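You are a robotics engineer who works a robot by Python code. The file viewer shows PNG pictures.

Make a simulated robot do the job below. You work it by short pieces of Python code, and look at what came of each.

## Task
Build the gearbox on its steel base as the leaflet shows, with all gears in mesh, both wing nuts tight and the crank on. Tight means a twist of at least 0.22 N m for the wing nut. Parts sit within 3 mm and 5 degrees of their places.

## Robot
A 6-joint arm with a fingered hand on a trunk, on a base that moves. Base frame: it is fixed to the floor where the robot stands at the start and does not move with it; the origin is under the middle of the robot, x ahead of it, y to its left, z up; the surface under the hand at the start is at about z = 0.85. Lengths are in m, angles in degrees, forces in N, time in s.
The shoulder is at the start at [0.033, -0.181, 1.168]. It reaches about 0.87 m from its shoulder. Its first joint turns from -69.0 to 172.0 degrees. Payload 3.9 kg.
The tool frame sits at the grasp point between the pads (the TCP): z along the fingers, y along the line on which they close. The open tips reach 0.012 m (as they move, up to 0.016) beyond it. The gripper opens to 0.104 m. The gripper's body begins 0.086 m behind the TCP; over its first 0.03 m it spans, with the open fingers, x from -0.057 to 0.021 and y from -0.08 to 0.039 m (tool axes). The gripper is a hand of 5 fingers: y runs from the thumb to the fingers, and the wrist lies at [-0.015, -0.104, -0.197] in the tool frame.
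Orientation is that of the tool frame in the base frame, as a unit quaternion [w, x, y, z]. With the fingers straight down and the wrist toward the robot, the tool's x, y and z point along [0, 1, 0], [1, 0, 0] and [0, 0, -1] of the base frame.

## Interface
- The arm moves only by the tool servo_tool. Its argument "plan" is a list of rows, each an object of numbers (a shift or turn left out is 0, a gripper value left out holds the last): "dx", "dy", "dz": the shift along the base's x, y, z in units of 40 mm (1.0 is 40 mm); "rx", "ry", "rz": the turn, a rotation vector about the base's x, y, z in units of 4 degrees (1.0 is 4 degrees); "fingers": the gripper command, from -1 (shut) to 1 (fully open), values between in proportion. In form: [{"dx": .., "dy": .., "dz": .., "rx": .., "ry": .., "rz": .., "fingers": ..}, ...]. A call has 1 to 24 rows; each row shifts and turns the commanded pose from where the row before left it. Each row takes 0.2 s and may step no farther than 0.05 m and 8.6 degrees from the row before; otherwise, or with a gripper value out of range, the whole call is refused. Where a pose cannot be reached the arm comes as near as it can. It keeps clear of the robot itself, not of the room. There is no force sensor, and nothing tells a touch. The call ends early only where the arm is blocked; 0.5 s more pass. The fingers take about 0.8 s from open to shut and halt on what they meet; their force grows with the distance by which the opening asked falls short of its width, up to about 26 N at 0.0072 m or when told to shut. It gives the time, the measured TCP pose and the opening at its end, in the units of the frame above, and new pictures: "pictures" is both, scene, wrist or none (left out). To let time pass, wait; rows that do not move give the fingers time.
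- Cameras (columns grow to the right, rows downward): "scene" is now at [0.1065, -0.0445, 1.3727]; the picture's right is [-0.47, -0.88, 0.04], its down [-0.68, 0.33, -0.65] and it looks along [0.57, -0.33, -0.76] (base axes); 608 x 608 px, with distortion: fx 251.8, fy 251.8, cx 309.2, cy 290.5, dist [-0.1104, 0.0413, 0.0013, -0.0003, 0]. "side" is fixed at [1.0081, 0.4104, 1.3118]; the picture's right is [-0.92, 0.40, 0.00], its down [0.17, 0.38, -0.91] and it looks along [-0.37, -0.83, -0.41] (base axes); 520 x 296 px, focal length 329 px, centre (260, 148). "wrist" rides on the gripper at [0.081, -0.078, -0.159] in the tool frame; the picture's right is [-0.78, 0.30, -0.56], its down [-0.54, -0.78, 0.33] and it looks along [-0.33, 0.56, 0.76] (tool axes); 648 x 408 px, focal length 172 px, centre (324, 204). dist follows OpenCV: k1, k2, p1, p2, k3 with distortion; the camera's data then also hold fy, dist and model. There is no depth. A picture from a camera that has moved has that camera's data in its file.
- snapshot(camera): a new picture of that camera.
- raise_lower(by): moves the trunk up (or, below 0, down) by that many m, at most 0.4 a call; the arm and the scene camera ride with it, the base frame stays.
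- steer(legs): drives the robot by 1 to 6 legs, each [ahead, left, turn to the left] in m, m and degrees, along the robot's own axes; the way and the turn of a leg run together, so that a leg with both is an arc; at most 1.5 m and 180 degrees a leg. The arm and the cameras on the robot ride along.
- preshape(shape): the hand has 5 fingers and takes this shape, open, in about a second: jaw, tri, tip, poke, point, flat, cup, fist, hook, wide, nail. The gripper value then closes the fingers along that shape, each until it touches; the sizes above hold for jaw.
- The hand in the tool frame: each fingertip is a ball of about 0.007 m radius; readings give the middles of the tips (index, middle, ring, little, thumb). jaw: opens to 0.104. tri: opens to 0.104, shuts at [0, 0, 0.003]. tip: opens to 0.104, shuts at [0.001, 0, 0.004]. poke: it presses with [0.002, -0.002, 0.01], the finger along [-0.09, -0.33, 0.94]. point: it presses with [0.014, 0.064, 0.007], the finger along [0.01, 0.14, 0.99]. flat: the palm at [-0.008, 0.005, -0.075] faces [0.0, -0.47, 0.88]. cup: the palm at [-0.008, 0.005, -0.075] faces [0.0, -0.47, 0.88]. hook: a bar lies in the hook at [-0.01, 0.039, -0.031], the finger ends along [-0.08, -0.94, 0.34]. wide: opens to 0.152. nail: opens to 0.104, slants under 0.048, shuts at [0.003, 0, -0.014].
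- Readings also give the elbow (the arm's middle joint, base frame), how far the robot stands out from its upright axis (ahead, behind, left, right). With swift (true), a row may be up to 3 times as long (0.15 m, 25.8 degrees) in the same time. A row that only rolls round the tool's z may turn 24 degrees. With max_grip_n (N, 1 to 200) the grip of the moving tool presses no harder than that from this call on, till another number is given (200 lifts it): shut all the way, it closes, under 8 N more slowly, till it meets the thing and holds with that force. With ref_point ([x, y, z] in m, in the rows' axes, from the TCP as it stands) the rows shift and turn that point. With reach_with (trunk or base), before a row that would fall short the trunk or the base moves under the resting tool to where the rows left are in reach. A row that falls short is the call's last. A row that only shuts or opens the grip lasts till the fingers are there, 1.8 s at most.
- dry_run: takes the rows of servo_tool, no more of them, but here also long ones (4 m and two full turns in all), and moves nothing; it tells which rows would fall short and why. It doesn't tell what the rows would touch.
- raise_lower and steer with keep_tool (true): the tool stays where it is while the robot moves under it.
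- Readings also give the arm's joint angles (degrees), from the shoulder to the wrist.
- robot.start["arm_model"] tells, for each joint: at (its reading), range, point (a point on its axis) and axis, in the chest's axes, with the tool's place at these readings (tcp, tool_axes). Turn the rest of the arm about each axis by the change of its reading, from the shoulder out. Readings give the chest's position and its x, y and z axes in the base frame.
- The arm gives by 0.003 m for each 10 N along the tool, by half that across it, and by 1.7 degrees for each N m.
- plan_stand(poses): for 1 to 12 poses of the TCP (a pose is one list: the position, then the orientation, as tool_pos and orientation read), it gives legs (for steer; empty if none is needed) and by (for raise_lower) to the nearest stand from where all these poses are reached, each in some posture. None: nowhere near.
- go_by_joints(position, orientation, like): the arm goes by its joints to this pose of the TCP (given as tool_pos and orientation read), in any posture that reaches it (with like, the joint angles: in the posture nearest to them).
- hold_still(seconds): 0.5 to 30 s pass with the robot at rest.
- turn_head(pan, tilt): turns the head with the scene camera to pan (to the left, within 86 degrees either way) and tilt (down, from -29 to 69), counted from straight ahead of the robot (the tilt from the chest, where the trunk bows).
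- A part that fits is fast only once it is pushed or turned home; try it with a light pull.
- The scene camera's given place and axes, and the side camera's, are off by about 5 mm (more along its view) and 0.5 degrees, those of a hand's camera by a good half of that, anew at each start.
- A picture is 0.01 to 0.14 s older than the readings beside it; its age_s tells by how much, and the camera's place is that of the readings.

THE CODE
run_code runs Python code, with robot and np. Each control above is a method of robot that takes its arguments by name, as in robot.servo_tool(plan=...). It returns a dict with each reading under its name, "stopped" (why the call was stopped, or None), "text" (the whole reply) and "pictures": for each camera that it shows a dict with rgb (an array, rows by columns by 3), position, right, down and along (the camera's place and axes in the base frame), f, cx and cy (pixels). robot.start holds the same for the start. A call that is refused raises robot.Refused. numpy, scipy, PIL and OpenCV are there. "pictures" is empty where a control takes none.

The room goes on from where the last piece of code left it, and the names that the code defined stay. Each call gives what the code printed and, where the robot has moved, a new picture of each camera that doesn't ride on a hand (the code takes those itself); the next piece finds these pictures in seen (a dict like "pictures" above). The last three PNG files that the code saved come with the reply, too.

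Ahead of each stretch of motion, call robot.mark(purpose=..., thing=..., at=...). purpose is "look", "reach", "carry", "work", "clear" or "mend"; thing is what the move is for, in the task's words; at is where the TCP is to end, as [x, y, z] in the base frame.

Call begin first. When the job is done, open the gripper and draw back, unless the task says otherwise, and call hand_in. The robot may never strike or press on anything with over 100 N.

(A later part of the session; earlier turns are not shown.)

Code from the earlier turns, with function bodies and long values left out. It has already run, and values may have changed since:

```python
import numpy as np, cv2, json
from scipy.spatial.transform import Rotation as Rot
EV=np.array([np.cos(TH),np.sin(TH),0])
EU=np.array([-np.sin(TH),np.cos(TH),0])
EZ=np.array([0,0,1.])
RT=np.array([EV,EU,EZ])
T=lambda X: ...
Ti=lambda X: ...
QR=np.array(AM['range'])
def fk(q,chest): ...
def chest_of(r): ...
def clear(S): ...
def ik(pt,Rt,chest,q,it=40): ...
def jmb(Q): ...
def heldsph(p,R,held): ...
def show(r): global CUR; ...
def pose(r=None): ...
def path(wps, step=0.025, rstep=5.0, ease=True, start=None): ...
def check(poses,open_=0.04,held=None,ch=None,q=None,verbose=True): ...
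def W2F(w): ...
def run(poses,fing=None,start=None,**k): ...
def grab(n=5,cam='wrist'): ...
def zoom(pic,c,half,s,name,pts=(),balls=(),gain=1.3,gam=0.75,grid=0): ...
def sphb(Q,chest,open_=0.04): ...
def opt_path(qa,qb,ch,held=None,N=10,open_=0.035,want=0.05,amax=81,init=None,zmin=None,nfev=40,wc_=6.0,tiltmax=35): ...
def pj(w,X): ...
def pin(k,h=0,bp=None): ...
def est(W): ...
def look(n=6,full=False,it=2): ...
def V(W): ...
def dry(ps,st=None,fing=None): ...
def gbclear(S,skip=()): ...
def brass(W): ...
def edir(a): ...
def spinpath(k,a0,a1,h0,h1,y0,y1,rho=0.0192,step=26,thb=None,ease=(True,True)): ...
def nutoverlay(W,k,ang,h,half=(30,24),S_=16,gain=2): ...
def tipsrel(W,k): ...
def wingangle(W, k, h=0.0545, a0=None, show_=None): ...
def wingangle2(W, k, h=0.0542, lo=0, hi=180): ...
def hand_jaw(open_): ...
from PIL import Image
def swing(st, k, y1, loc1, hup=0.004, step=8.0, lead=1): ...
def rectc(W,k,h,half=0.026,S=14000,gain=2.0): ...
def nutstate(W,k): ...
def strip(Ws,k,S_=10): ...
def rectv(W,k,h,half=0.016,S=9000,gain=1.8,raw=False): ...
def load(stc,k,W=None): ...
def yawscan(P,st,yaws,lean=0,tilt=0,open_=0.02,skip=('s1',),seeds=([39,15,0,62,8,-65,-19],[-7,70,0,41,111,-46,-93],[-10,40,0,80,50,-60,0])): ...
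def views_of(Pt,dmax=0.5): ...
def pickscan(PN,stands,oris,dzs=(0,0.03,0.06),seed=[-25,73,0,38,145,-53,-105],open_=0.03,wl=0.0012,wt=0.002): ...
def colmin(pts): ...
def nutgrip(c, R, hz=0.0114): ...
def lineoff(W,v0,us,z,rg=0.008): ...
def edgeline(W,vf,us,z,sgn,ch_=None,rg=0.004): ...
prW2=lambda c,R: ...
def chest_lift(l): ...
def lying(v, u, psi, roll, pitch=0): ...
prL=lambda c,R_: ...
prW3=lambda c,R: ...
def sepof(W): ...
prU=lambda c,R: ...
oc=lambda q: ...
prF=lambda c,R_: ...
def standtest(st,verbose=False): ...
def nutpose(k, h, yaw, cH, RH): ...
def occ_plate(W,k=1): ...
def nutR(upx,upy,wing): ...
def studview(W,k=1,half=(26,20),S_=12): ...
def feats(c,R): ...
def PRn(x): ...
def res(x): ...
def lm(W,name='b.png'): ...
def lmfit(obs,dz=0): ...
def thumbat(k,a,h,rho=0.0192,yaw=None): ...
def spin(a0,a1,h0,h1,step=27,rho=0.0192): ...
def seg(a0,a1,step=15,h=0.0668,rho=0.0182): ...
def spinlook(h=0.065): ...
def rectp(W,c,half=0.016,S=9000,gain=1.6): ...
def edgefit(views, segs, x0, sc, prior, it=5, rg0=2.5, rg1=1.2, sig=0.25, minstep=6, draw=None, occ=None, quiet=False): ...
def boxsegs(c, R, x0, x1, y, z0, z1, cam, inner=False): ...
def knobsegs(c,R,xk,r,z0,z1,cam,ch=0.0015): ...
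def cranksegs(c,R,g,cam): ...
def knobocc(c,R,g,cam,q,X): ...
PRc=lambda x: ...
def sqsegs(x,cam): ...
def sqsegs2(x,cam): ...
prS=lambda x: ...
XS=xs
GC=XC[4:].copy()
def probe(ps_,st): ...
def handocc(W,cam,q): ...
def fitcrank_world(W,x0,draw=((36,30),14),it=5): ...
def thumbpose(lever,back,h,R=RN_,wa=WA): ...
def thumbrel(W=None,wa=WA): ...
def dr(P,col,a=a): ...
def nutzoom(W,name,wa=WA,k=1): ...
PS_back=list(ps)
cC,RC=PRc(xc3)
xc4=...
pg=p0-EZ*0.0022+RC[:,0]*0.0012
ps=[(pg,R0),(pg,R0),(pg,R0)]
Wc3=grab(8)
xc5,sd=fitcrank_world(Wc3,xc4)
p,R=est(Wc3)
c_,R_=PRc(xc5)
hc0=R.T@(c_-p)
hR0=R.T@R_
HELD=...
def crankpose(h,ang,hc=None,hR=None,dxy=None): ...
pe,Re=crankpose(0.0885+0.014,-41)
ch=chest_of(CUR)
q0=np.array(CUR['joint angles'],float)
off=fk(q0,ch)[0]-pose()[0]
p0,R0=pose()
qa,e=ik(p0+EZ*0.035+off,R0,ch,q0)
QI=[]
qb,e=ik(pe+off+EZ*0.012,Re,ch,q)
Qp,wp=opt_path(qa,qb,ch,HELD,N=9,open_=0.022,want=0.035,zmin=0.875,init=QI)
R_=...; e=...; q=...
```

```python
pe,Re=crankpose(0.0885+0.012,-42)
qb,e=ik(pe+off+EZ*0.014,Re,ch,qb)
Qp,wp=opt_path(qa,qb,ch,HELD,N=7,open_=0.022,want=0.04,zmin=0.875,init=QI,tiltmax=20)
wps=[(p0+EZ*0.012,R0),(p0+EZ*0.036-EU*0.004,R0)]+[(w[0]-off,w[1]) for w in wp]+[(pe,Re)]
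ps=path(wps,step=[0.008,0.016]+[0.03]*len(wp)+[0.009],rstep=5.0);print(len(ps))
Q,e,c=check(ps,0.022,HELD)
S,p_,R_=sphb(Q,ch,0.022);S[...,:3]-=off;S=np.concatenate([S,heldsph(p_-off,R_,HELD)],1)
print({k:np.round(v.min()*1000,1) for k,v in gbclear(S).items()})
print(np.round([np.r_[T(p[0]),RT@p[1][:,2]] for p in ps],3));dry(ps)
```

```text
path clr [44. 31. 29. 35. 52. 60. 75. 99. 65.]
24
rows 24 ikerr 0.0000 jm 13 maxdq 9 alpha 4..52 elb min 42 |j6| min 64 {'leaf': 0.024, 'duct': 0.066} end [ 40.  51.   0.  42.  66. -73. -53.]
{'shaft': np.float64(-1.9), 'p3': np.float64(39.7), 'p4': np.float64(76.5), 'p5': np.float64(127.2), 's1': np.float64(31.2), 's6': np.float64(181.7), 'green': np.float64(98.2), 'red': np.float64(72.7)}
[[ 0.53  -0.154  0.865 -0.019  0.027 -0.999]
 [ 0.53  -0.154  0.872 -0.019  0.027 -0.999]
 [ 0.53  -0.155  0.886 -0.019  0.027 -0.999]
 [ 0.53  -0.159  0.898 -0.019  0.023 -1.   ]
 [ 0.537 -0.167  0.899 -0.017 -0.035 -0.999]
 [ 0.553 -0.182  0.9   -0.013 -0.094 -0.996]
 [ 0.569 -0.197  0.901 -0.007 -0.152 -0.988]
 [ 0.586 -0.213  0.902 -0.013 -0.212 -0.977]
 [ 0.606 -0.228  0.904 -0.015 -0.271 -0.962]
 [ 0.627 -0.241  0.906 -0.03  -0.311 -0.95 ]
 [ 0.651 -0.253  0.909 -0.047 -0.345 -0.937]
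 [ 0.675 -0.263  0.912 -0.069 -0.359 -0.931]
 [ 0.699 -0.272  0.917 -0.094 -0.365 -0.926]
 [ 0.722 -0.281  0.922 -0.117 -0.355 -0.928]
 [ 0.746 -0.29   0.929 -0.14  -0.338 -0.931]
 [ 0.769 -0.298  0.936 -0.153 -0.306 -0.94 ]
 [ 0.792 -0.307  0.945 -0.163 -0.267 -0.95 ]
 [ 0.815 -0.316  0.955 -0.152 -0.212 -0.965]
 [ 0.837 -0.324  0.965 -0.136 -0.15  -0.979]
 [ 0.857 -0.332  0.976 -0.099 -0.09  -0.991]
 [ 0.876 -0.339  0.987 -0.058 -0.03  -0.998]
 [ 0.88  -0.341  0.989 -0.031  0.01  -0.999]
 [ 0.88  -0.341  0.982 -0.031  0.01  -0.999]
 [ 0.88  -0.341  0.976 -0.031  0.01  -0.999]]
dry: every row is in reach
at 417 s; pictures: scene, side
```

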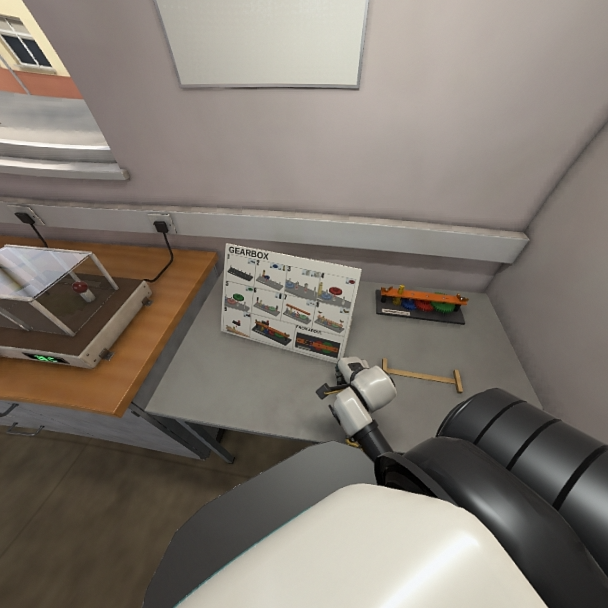

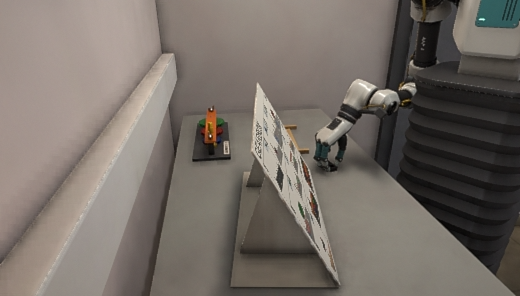

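```python
up=[0.008,0.016,0.02,0.02,0.02,0.018,0.014,0.0]
wps=[(p0+EZ*0.012,R0),(p0+EZ*0.036-EU*0.004,R0)]+[(w[0]-off+EZ*u,w[1]) for w,u in zip(wp,up)]+[(pe,Re)]
ps=path(wps,step=[0.008,0.016]+[0.031]*len(wp)+[0.009],rstep=5.1);print(len(ps))
Q,e,c=check(ps,0.022,HELD)
S,p_,R_=sphb(Q,ch,0.022);S[...,:3]-=off;S=np.concatenate([S,heldsph(p_-off,R_,HELD)],1)
g=gbclear(S);print(np.round(g['shaft'][-8:]*1000,1))
print(np.round([np.r_[T(p[0])] for p in ps],3))
if len(ps)<=24 and dry(ps) and g['shaft'][:-1].min()>0.003:
    robot.mark(purpose="carry",thing="crank",at=[float(x) for x in crankpose(0.074,-42)[0]])
    r=run(ps);STc=ps[-1]
    Wd1=look(10)
    print('est',T(est(Wd1)[0]))
    Image.fromarray(Wd1['rgb']).resize((1296,816),Image.LANCZOS).save('b.png')
```

```text
23
rows 23 ikerr 0.0000 jm 13 maxdq 11 alpha 4..52 elb min 42 |j6| min 64 {'leaf': 0.028, 'duct': 0.066} end [ 40.  51.   0.  42.  66. -73. -53.]
[44.8 22.1 10.5 11.9 15.5 16.   8.   2.5]
[[ 0.53  -0.154  0.865]
 [ 0.53  -0.154  0.873]
 [ 0.53  -0.156  0.887]
 [ 0.53  -0.159  0.899]
 [ 0.539 -0.169  0.903]
 [ 0.556 -0.185  0.906]
 [ 0.573 -0.201  0.91 ]
 [ 0.591 -0.217  0.915]
 [ 0.612 -0.232  0.921]
 [ 0.636 -0.246  0.925]
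 [ 0.661 -0.257  0.93 ]
 [ 0.686 -0.267  0.935]
 [ 0.711 -0.277  0.94 ]
 [ 0.736 -0.286  0.946]
 [ 0.761 -0.295  0.954]
 [ 0.786 -0.305  0.961]
 [ 0.81  -0.314  0.97 ]
 [ 0.833 -0.323  0.979]
 [ 0.855 -0.331  0.984]
 [ 0.875 -0.339  0.989]
 [ 0.88  -0.341  0.989]
 [ 0.88  -0.341  0.981]
 [ 0.88  -0.341  0.976]]
dry: every row is in reach
t 421.9 stop None T [ 0.8862 -0.3397  0.9727] yaw 51.0 z [-0.0317  0.0046 -0.9995] w 0.0179 q [39.7, 50.8, 0.0, 43.1, 65.8, -72.6, -52.6]
  stand [ 0.137  -0.1061] 35.7 chest [0.0787, -0.1535, 1.3455] trunk [-0.449, 0.008] tips [[0.0094, 0.0159, 0.0042], [-0.0087, 0.0154, 0.0036], [-0.0253, -0.0037, -0.0661], [-0.0371, -0.0056, -0.0706], [0.0002, -0.0182, 0.0028]]
  err mm [ 6.   1.6 -3. ] deg [-0.32  0.03  0.43]
est [ 0.8858 -0.3404  0.9726]
at 422 s; pictures: scene, side, b.png
```

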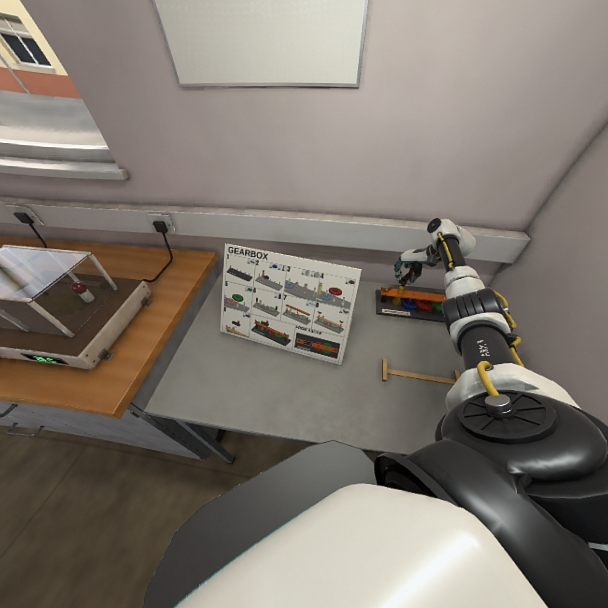

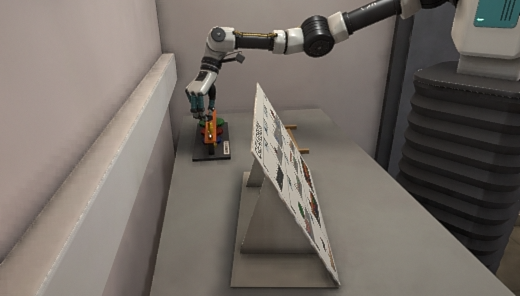

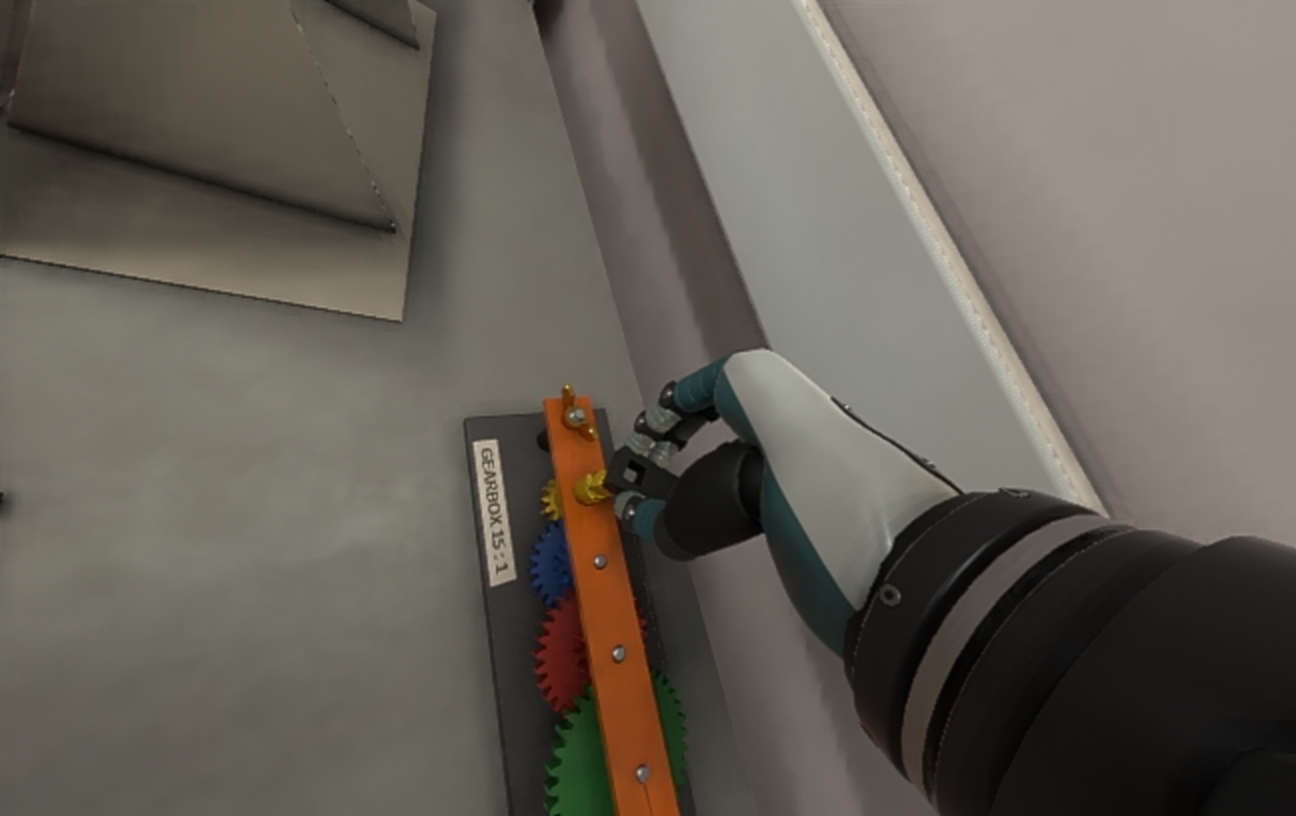

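```python
def PRh(x): return x[:3],Rot.from_rotvec(x[3:6]).as_matrix()@hR0
def fithand(W,x0,xp,draw=((30,26),17),sp=(0.0015,0.0015,0.0007),sr=(0.03,0.03,0.05)):
    p,R=est(W);cam=V(W)
    def wd(x):
        c,Rr=PRh(x);return p+R@c,R@Rr
    GH=GC.copy()
    def segs(x,cam):
        c,Rr=wd(x);S,v=cranksegs(c,Rr,GH,cam);v=v.copy();v[24:]=False
        # only the hub end is in view
        return S,v
    def occ(W,cam,q,X,x):
        c,Rr=wd(x);Xl=Rr.T@(X-c)
        return Xl[0]>0.022 or knobocc(c,Rr,GH,cam,q,X) or handocc(W,cam,q)
    return edgefit([(W,cam)],segs,x0,[3e-4]*3+[0.01]*3,lambda x:np.r_[(x[:3]-xp[:3])/sp,(x[3:]-xp[3:])/sr],it=5,rg0=2.2,draw=draw,minstep=3,occ=occ)
xh0=np.r_[hc0,0,0,0]
xh1,sd=fithand(Wd1,xh0,xh0);print(xh1[:3]*1000,np.degrees(xh1[3:]),sd[:3]*1000,np.degrees(sd[3:]))
import shutil;shutil.copy('a.png','b.png')
zoom(Wd1,pj(V(Wd1),pin(2,0.085)[None])[0],(30,26),17,'a.png',gain=1.8,gam=0.8);
```

```text
cost 18 n [69]
[ 3.9247 -1.736  12.63  ] [ 0.0923 -1.5109 -0.8857] [0.2998 0.3143 0.5954] [0.6999 0.6937 0.5126]
a.png origin 272 215 scale 17
at 422 s; pictures: b.png, a.png
```

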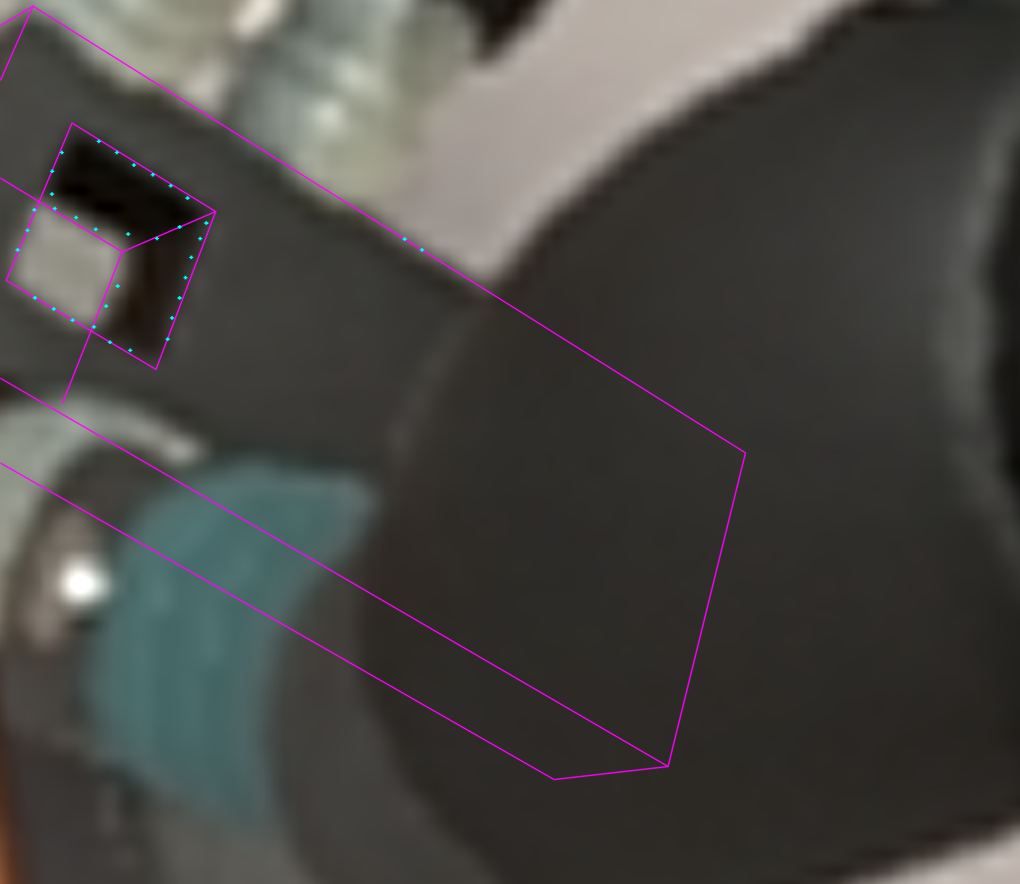

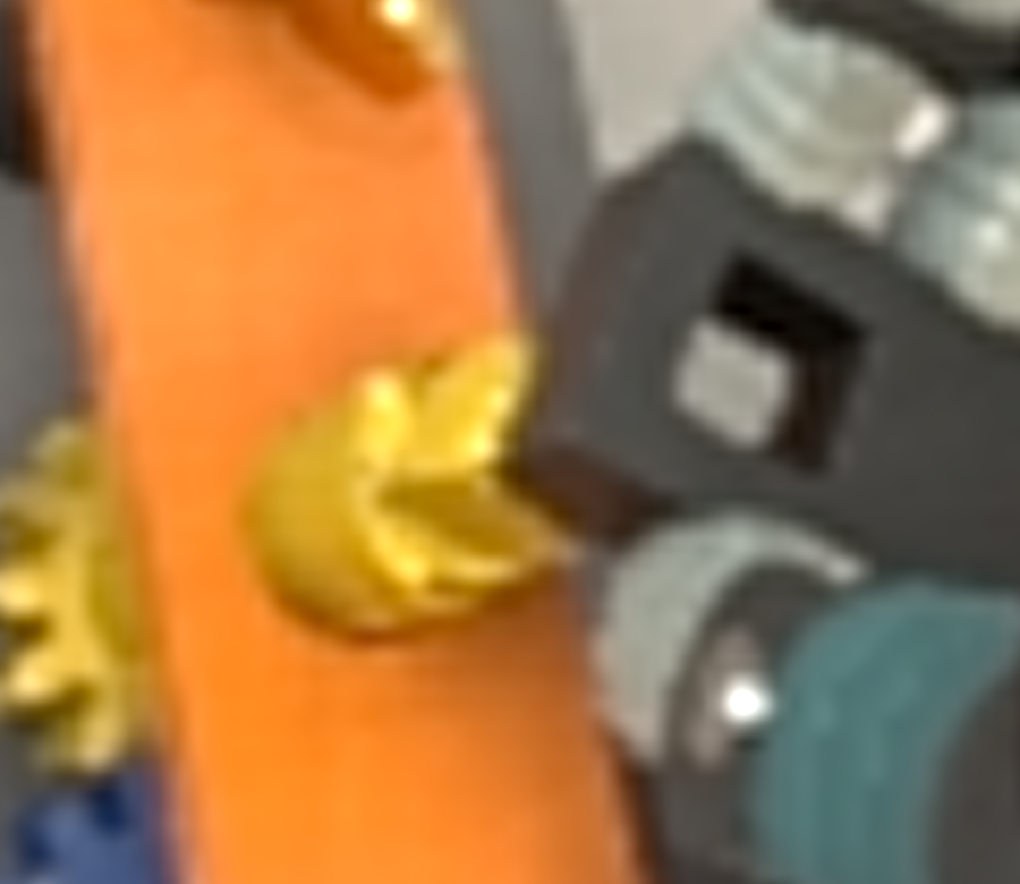

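```python
def overlay(W,xh,name='a.png',half=(28,24),S_=18,ctr=None,gain=1.5,xs=None):
    xs=XS if xs is None else xs
    cam=V(W);cc=pj(cam,pin(2,0.085)[None])[0] if ctr is None else ctr
    z=zoom(W,cc,half,S_,None,gain=gain,gam=0.85);o=(int(cc[0]-half[0]),int(cc[1]-half[1]));f=lambda uv:(int(((uv[0]+.5-o[0])*S_-.5)*16),int(((uv[1]+.5-o[1])*S_-.5)*16))
    def L(P,col):
        u=pj(cam,np.array(P))
        for a,b in zip(u[:-1],u[1:]):cv2.line(z,f(a),f(b),col,1,cv2.LINE_AA,4)
    S,v=sqsegs(xs,cam)
    for j in range(len(S)):L(S[j],(0,0,255))
    c=pin(2)+Ti([xs[0],xs[1],0])
    for h in (0.054,0.0735):L([c+EZ*h+edir(a)*0.009 for a in range(0,361,10)],(0,160,0))
    p,R=est(W);ch_,Rh=PRh(xh);cw,Rw=p+R@ch_,R@Rh
    S,v=cranksegs(cw,Rw,GC,cam)
    for j in range(24):
        if v[j]:L(S[j],(255,0,255))
    L([cw+Rw@np.array([a*0.006,b*0.006,0]) for a,b in ((-1,-1),(1,-1),(1,1),(-1,1),(-1,-1))],(0,255,255))
    Image.fromarray(z).save(name)
def rel(W,xh,xs=None):
    xs=XS if xs is None else xs
    p,R=est(W);ch_,Rh=PRh(xh);cw,Rw=p+R@ch_,R@Rh
    d=cw-(pin(2)+Ti([xs[0],xs[1],0]));ex=RT@Rw[:,0];n=RT@Rw[:,2]
    print('hole - shaft (v,u) mm',(T(d)*1000)[:2].round(2),'bottom h %.1f'%(d[2]*1000),'dir %.1f'%np.degrees(np.arctan2(ex[1],ex[0])),'want %.1f'%(np.degrees(xs[2])-90),'tilt (v,u) deg',np.degrees(n[:2]).round(1))
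    return cw,Rw
overlay(Wd1,xh1);rel(Wd1,xh1);rel(Wd1,xh0);
```

```text
hole - shaft (v,u) mm [ 5.43 -0.1 ] bottom h 97.1 dir -40.7 want -41.1 tilt (v,u) deg [-1.2  1.2]
hole - shaft (v,u) mm [5.56 0.75] bottom h 97.5 dir -41.6 want -41.1 tilt (v,u) deg [-0.   0.2]
at 422 s; pictures: a.png
```

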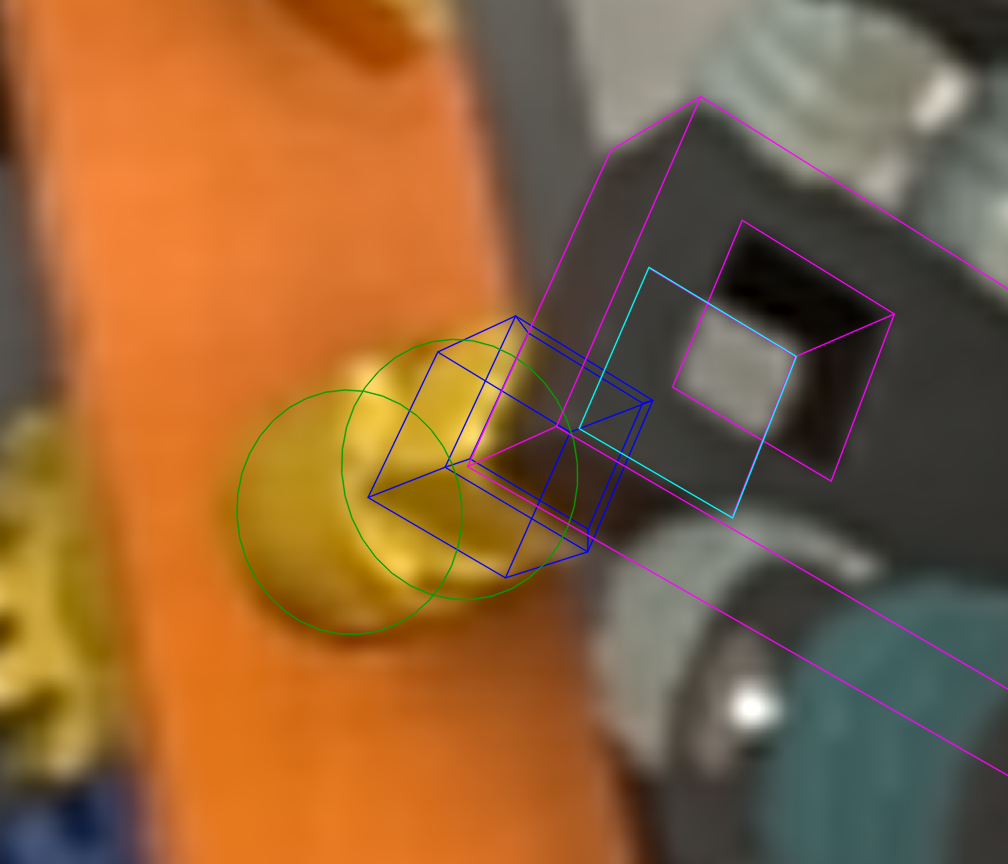

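```python
def nudge(dv,du,dz,n=2,yaw=0,tv=0,tu=0,**k):
    p,R=pose();d=EV*dv/1000+EU*du/1000+EZ*dz/1000
    # tv,tu: lean the crank's normal toward +v,+u (deg)
    rv=np.radians(EZ*yaw+EU*tv-EV*tu)
    c=p+R@hc0
    out=[]
    for i in range(1,n+1):
        Rr=Rot.from_rotvec(rv*i/n).as_matrix();out.append((c+d*i/n+Rr@(p-c),Rr@R))
    return run(out,**k)
r=nudge(-5.5,-0.3,-5.5,n=3,tv=0.5,tu=-0.6)
Wd2=look(10)
xh2,sd=fithand(Wd2,xh1,(xh0+xh1)/2,draw=None);print(xh2[:3]*1000,np.degrees(xh2[3:]))
rel(Wd2,xh2);rel(Wd2,xh1);overlay(Wd2,xh2)
```

```text
t 423.7 stop None T [ 0.8757 -0.3423  0.9684] yaw 50.8 z [-0.0335  0.0153 -0.9993] w 0.0179 q [34.1, 52.5, 0.0, 48.5, 69.6, -71.6, -49.8]
  stand [ 0.137  -0.1061] 35.7 chest [0.0782, -0.1538, 1.3455] trunk [-0.449, 0.008] tips [[0.0094, 0.0159, 0.0042], [-0.0087, 0.0154, 0.0036], [-0.0253, -0.0037, -0.0661], [-0.0371, -0.0056, -0.0706], [0.0002, -0.0182, 0.0028]]
  err mm [-5.2 -2.2  1.3] deg [ 0.   -0.39 -0.17]
cost 16 n [68]
[ 3.8108 -1.5572 12.9462] [ 0.3903 -0.7886 -0.4816]
hole - shaft (v,u) mm [-4.01 -1.25] bottom h 93.3 dir -41.2 want -41.1 tilt (v,u) deg [-0.3  0.5]
hole - shaft (v,u) mm [-4.2  -1.33] bottom h 93.6 dir -40.8 want -41.1 tilt (v,u) deg [-1.   0.7]
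at 424 s; pictures: scene, side, a.png
```

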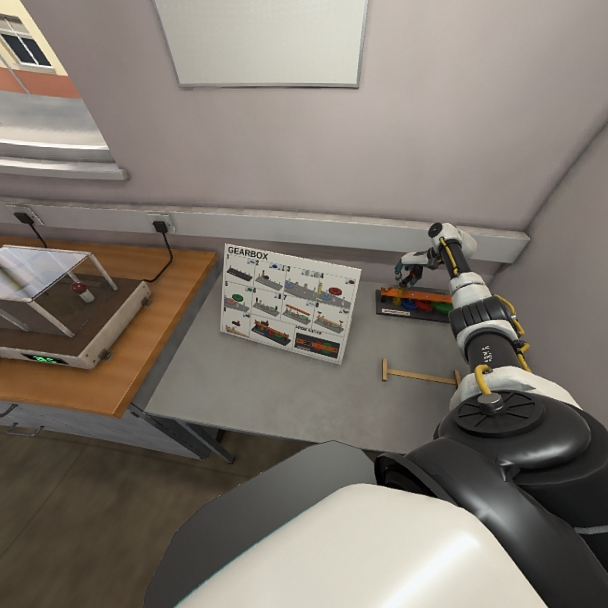

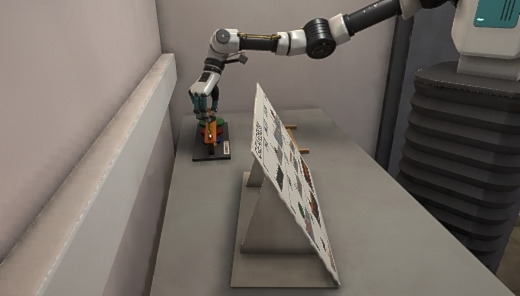

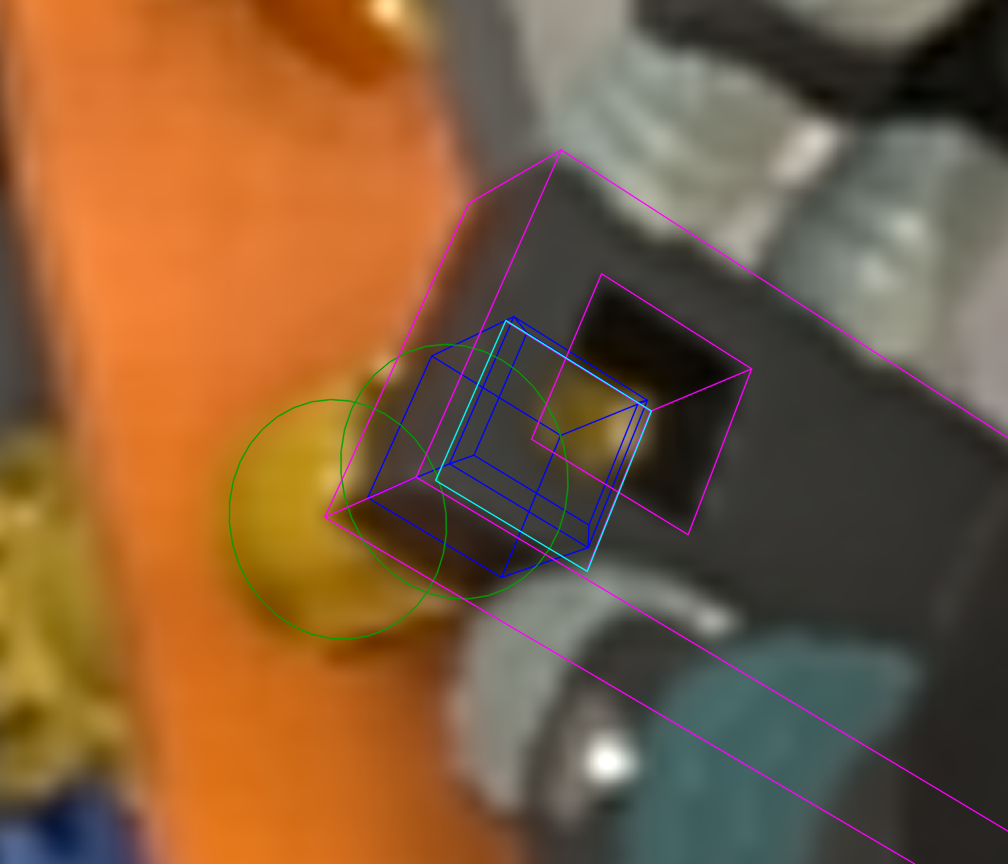

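```python
r=nudge(3.9,1.2,-2.6,n=4)
Wd3=look(10)
xh3,sd=fithand(Wd3,xh2,(xh0+xh1+xh2)/3,draw=None);print(xh3[:3]*1000,np.degrees(xh3[3:]))
rel(Wd3,xh3);rel(Wd3,xh2);overlay(Wd3,xh3)
```

```text
t 424.9 stop None T [ 0.8805 -0.3418  0.9665] yaw 50.9 z [-0.0394  0.0165 -0.9991] w 0.0179 q [38.2, 51.0, 0.0, 43.4, 67.4, -72.1, -52.7]
  stand [ 0.137  -0.1061] 35.7 chest [0.0784, -0.1537, 1.3455] trunk [-0.449, 0.008] tips [[0.0094, 0.0159, 0.0042], [-0.0087, 0.0154, 0.0036], [-0.0253, -0.0037, -0.0661], [-0.0371, -0.0056, -0.0706], [0.0002, -0.0182, 0.0028]]
  err mm [ 0.9 -0.7  0.7] deg [0.07 0.34 0.1 ]
cost 20 n [69]
[ 3.817  -1.76   12.6956] [ 0.4886 -1.6728 -0.7926]
hole - shaft (v,u) mm [ 0.02 -0.72] bottom h 90.6 dir -40.8 want -41.1 tilt (v,u) deg [-0.6  1. ]
hole - shaft (v,u) mm [ 0.14 -0.56] bottom h 90.4 dir -41.1 want -41.1 tilt (v,u) deg [0.1 0.4]
at 425 s; pictures: scene, side, a.png
```

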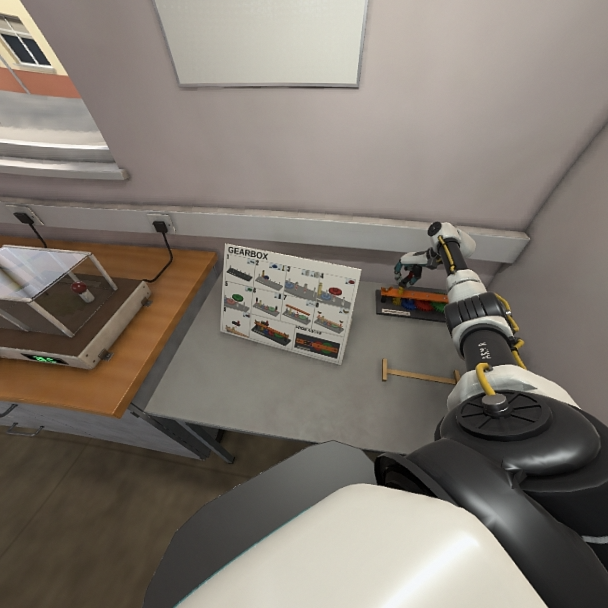

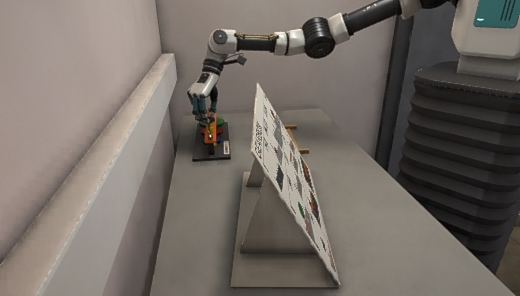

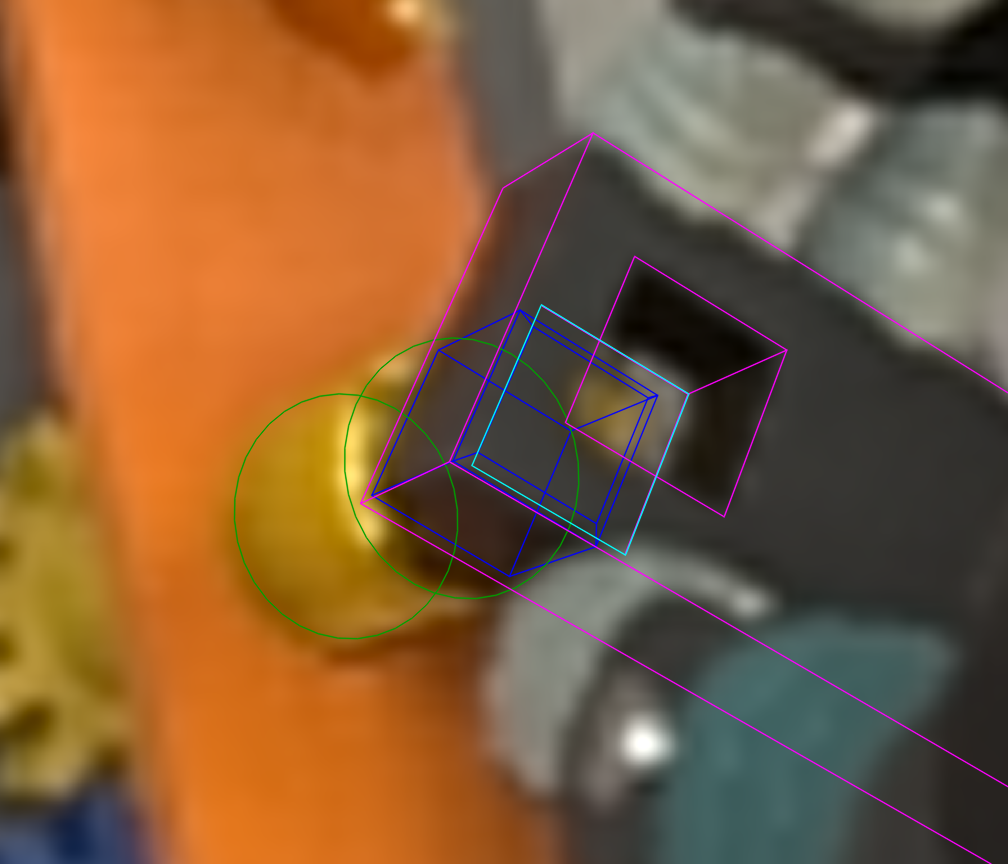

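```python
r=nudge(0.0,0.5,-6.0,n=6)
Wd4=look(10)
xh4,sd=fithand(Wd4,xh3,(xh1+xh2+xh3)/3,draw=None);print(xh4[:3]*1000,np.degrees(xh4[3:]))
rel(Wd4,xh4);rel(Wd4,xh3);overlay(Wd4,xh4)
```

```text
t 426.4 stop None T [ 0.881  -0.3409  0.9604] yaw 50.9 z [-0.0394  0.0165 -0.9991] w 0.0185 q [38.1, 50.7, 0.0, 43.0, 67.3, -71.6, -53.0]
  stand [ 0.137  -0.1061] 35.7 chest [0.0783, -0.1537, 1.3455] trunk [-0.449, 0.008] tips [[0.0086, 0.015, 0.0043], [-0.0085, 0.0153, 0.0035], [-0.0253, -0.0037, -0.0661], [-0.0371, -0.0056, -0.0706], [0.0002, -0.0182, 0.0028]]
  err mm [ 0.5  0.4 -0.1] deg [0. 0. 0.]
cost 15 n [66]
[ 3.5783 -1.4863 12.9866] [-0.4659 -0.6715 -1.1062]
hole - shaft (v,u) mm [-0.06  0.65] bottom h 85.4 dir -40.6 want -41.1 tilt (v,u) deg [-0.4 -0.4]
hole - shaft (v,u) mm [-0.41  0.58] bottom h 85.7 dir -40.8 want -41.1 tilt (v,u) deg [-0.5  1. ]
at 426 s; pictures: scene, side, a.png
```

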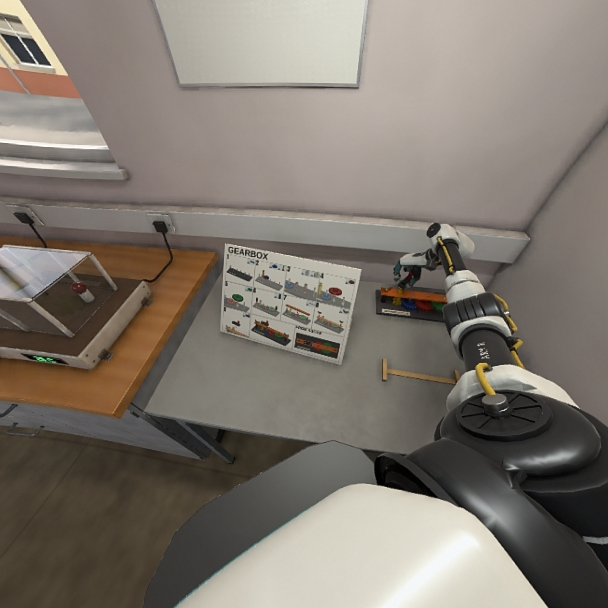

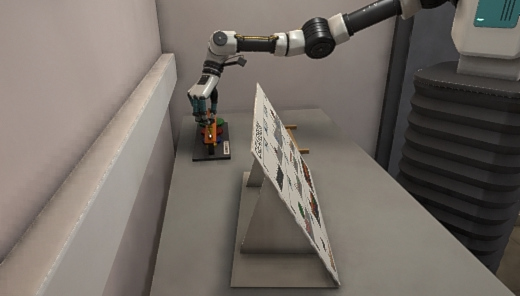

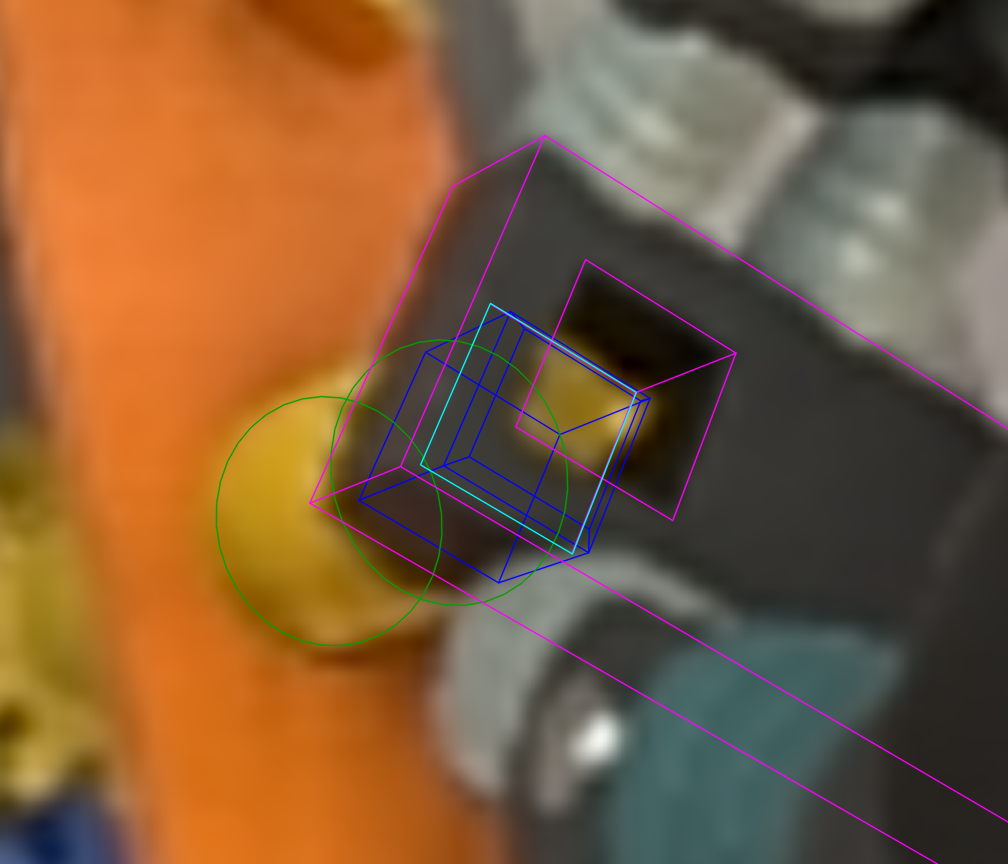

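```python
robot.mark(purpose="work",thing="crank",at=[float(x) for x in pose()[0]-EZ*0.013])
r=nudge(0.0,-0.4,-14.0,n=9)
Wd5=look(10)
xh5,sd=fithand(Wd5,xh4,(xh2+xh3+xh4)/3,draw=None,sp=(0.0015,0.0015,0.001));print(xh5[:3]*1000,np.degrees(xh5[3:]))
rel(Wd5,xh5);rel(Wd5,xh4);overlay(Wd5,xh5)
```

```text
t 428.5 stop None T [ 0.8801 -0.3404  0.9475] yaw 50.8 z [-0.037   0.0181 -0.9992] w 0.0185 q [41.5, 49.2, 0.0, 36.9, 65.8, -70.4, -57.1]
  stand [ 0.137  -0.1061] 35.7 chest [0.0772, -0.1525, 1.3467] trunk [-0.449, 0.008] tips [[0.0086, 0.015, 0.0043], [-0.0085, 0.0153, 0.0035], [-0.0253, -0.0037, -0.0661], [-0.0371, -0.0056, -0.0706], [0.0002, -0.0182, 0.0028]]
  err mm [-0.9  0.9  1.1] deg [ 0.09 -0.14 -0.1 ]
cost 20 n [62]
[ 3.4053 -1.7234 12.9344] [ 2.4839 -0.0235 -1.484 ]
hole - shaft (v,u) mm [0.44 0.  ] bottom h 72.9 dir -40.1 want -41.1 tilt (v,u) deg [1.8 1.4]
hole - shaft (v,u) mm [0.45 0.29] bottom h 72.8 dir -40.6 want -41.1 tilt (v,u) deg [-0.5 -0.5]
at 429 s; pictures: scene, side, a.png
```

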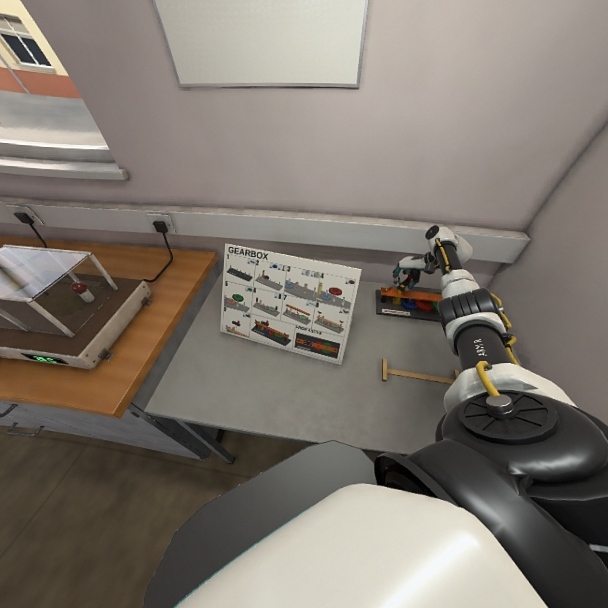

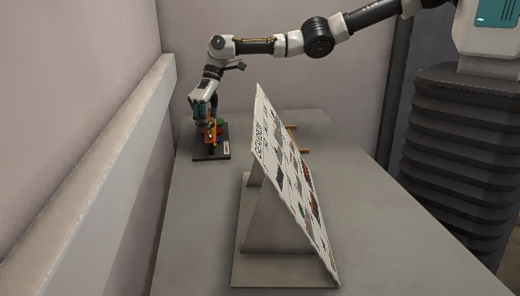

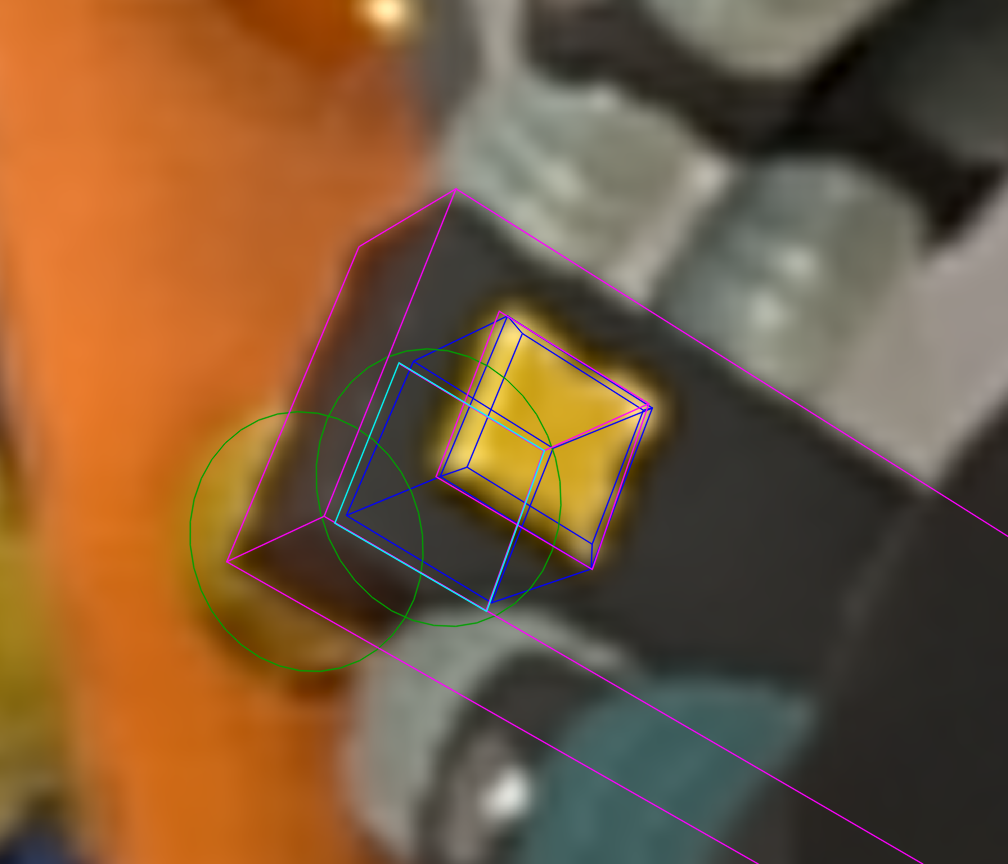

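```python
z5=pose()[0][2]
r=nudge(0.0,0.0,-5.0,n=4)
Wd6=look(10)
xh6,sd=fithand(Wd6,xh5,(xh3+xh4+xh5)/3,draw=None,sp=(0.0015,0.0015,0.0015));print(xh6[:3]*1000,np.degrees(xh6[3:]))
rel(Wd6,xh6);rel(Wd6,xh4);overlay(Wd6,xh6)
```

```text
t 429.8 stop None T [ 0.882  -0.3402  0.9475] yaw 50.8 z [-0.0327  0.0192 -0.9993] w 0.0191 q [42.8, 48.9, 0.0, 34.7, 65.4, -70.1, -58.6]
  stand [ 0.137  -0.1061] 35.7 chest [0.0752, -0.1513, 1.3447] trunk [-0.449, 0.008] tips [[0.0095, 0.0154, 0.0035], [-0.0085, 0.0153, 0.0035], [-0.0253, -0.0037, -0.0661], [-0.0371, -0.0056, -0.0706], [0.0002, -0.0182, 0.0028]]
  err mm [1.9 0.2 5. ] deg [ 0.06 -0.25 -0.  ]
cost 26 n [64]
[ 3.0631 -1.169  13.5355] [ 2.4351  1.3069 -2.1332]
hole - shaft (v,u) mm [1.42 0.1 ] bottom h 71.4 dir -39.5 want -41.1 tilt (v,u) deg [2.5 0.5]
hole - shaft (v,u) mm [0.83 0.17] bottom h 72.0 dir -40.6 want -41.1 tilt (v,u) deg [-0.8 -0.5]
at 430 s; pictures: scene, side, a.png
```

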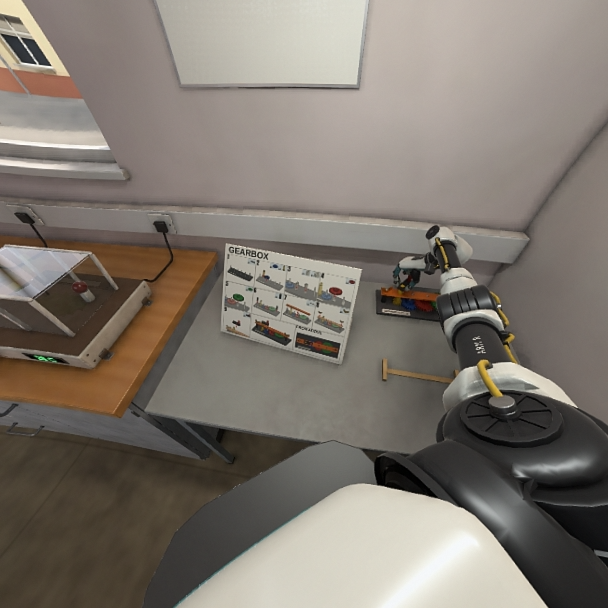

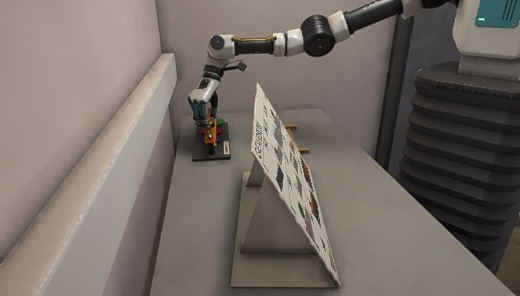

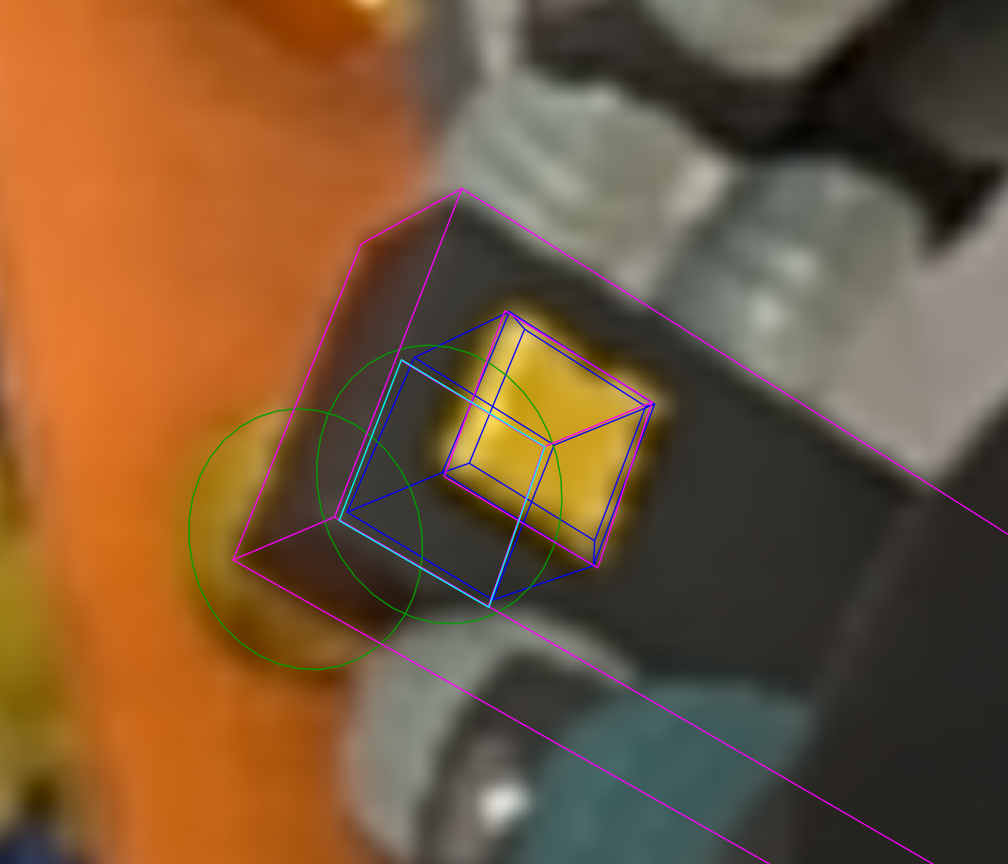

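```python
r=nudge(0.0,0.0,8.6,n=4)
Wd7=look(10)
xh7,sd=fithand(Wd7,xh5,(xh3+xh4+xh5)/3,draw=None,sp=(0.0015,0.0015,0.001));print(xh7[:3]*1000,np.degrees(xh7[3:]))
rel(Wd7,xh7);rel(Wd7,xh4);overlay(Wd7,xh7)
```

```text
t 431.8 stop None T [ 0.8808 -0.3409  0.9499] yaw 50.9 z [-0.041   0.0189 -0.999 ] w 0.0175 q [40.4, 49.5, 0.0, 38.5, 66.2, -70.7, -56.1]
  stand [ 0.137  -0.1061] 35.7 chest [0.0774, -0.1528, 1.3459] trunk [-0.449, 0.008] tips [[0.0095, 0.0154, 0.0035], [-0.0091, 0.0147, 0.0041], [-0.0253, -0.0037, -0.0661], [-0.0371, -0.0056, -0.0706], [0.0002, -0.0182, 0.0028]]
  err mm [-1.3 -0.7 -6.2] deg [-0.01  0.47  0.11]
cost 21 n [65]
[ 3.5593 -1.6268 13.5066] [-0.0089 -0.1438 -1.8964]
hole - shaft (v,u) mm [ 0.41 -0.25] bottom h 73.1 dir -39.7 want -41.1 tilt (v,u) deg [ 0.4 -0.5]
hole - shaft (v,u) mm [ 0.5  -0.14] bottom h 73.6 dir -40.5 want -41.1 tilt (v,u) deg [-0.3 -0.5]
at 432 s; pictures: scene, side, a.png
```

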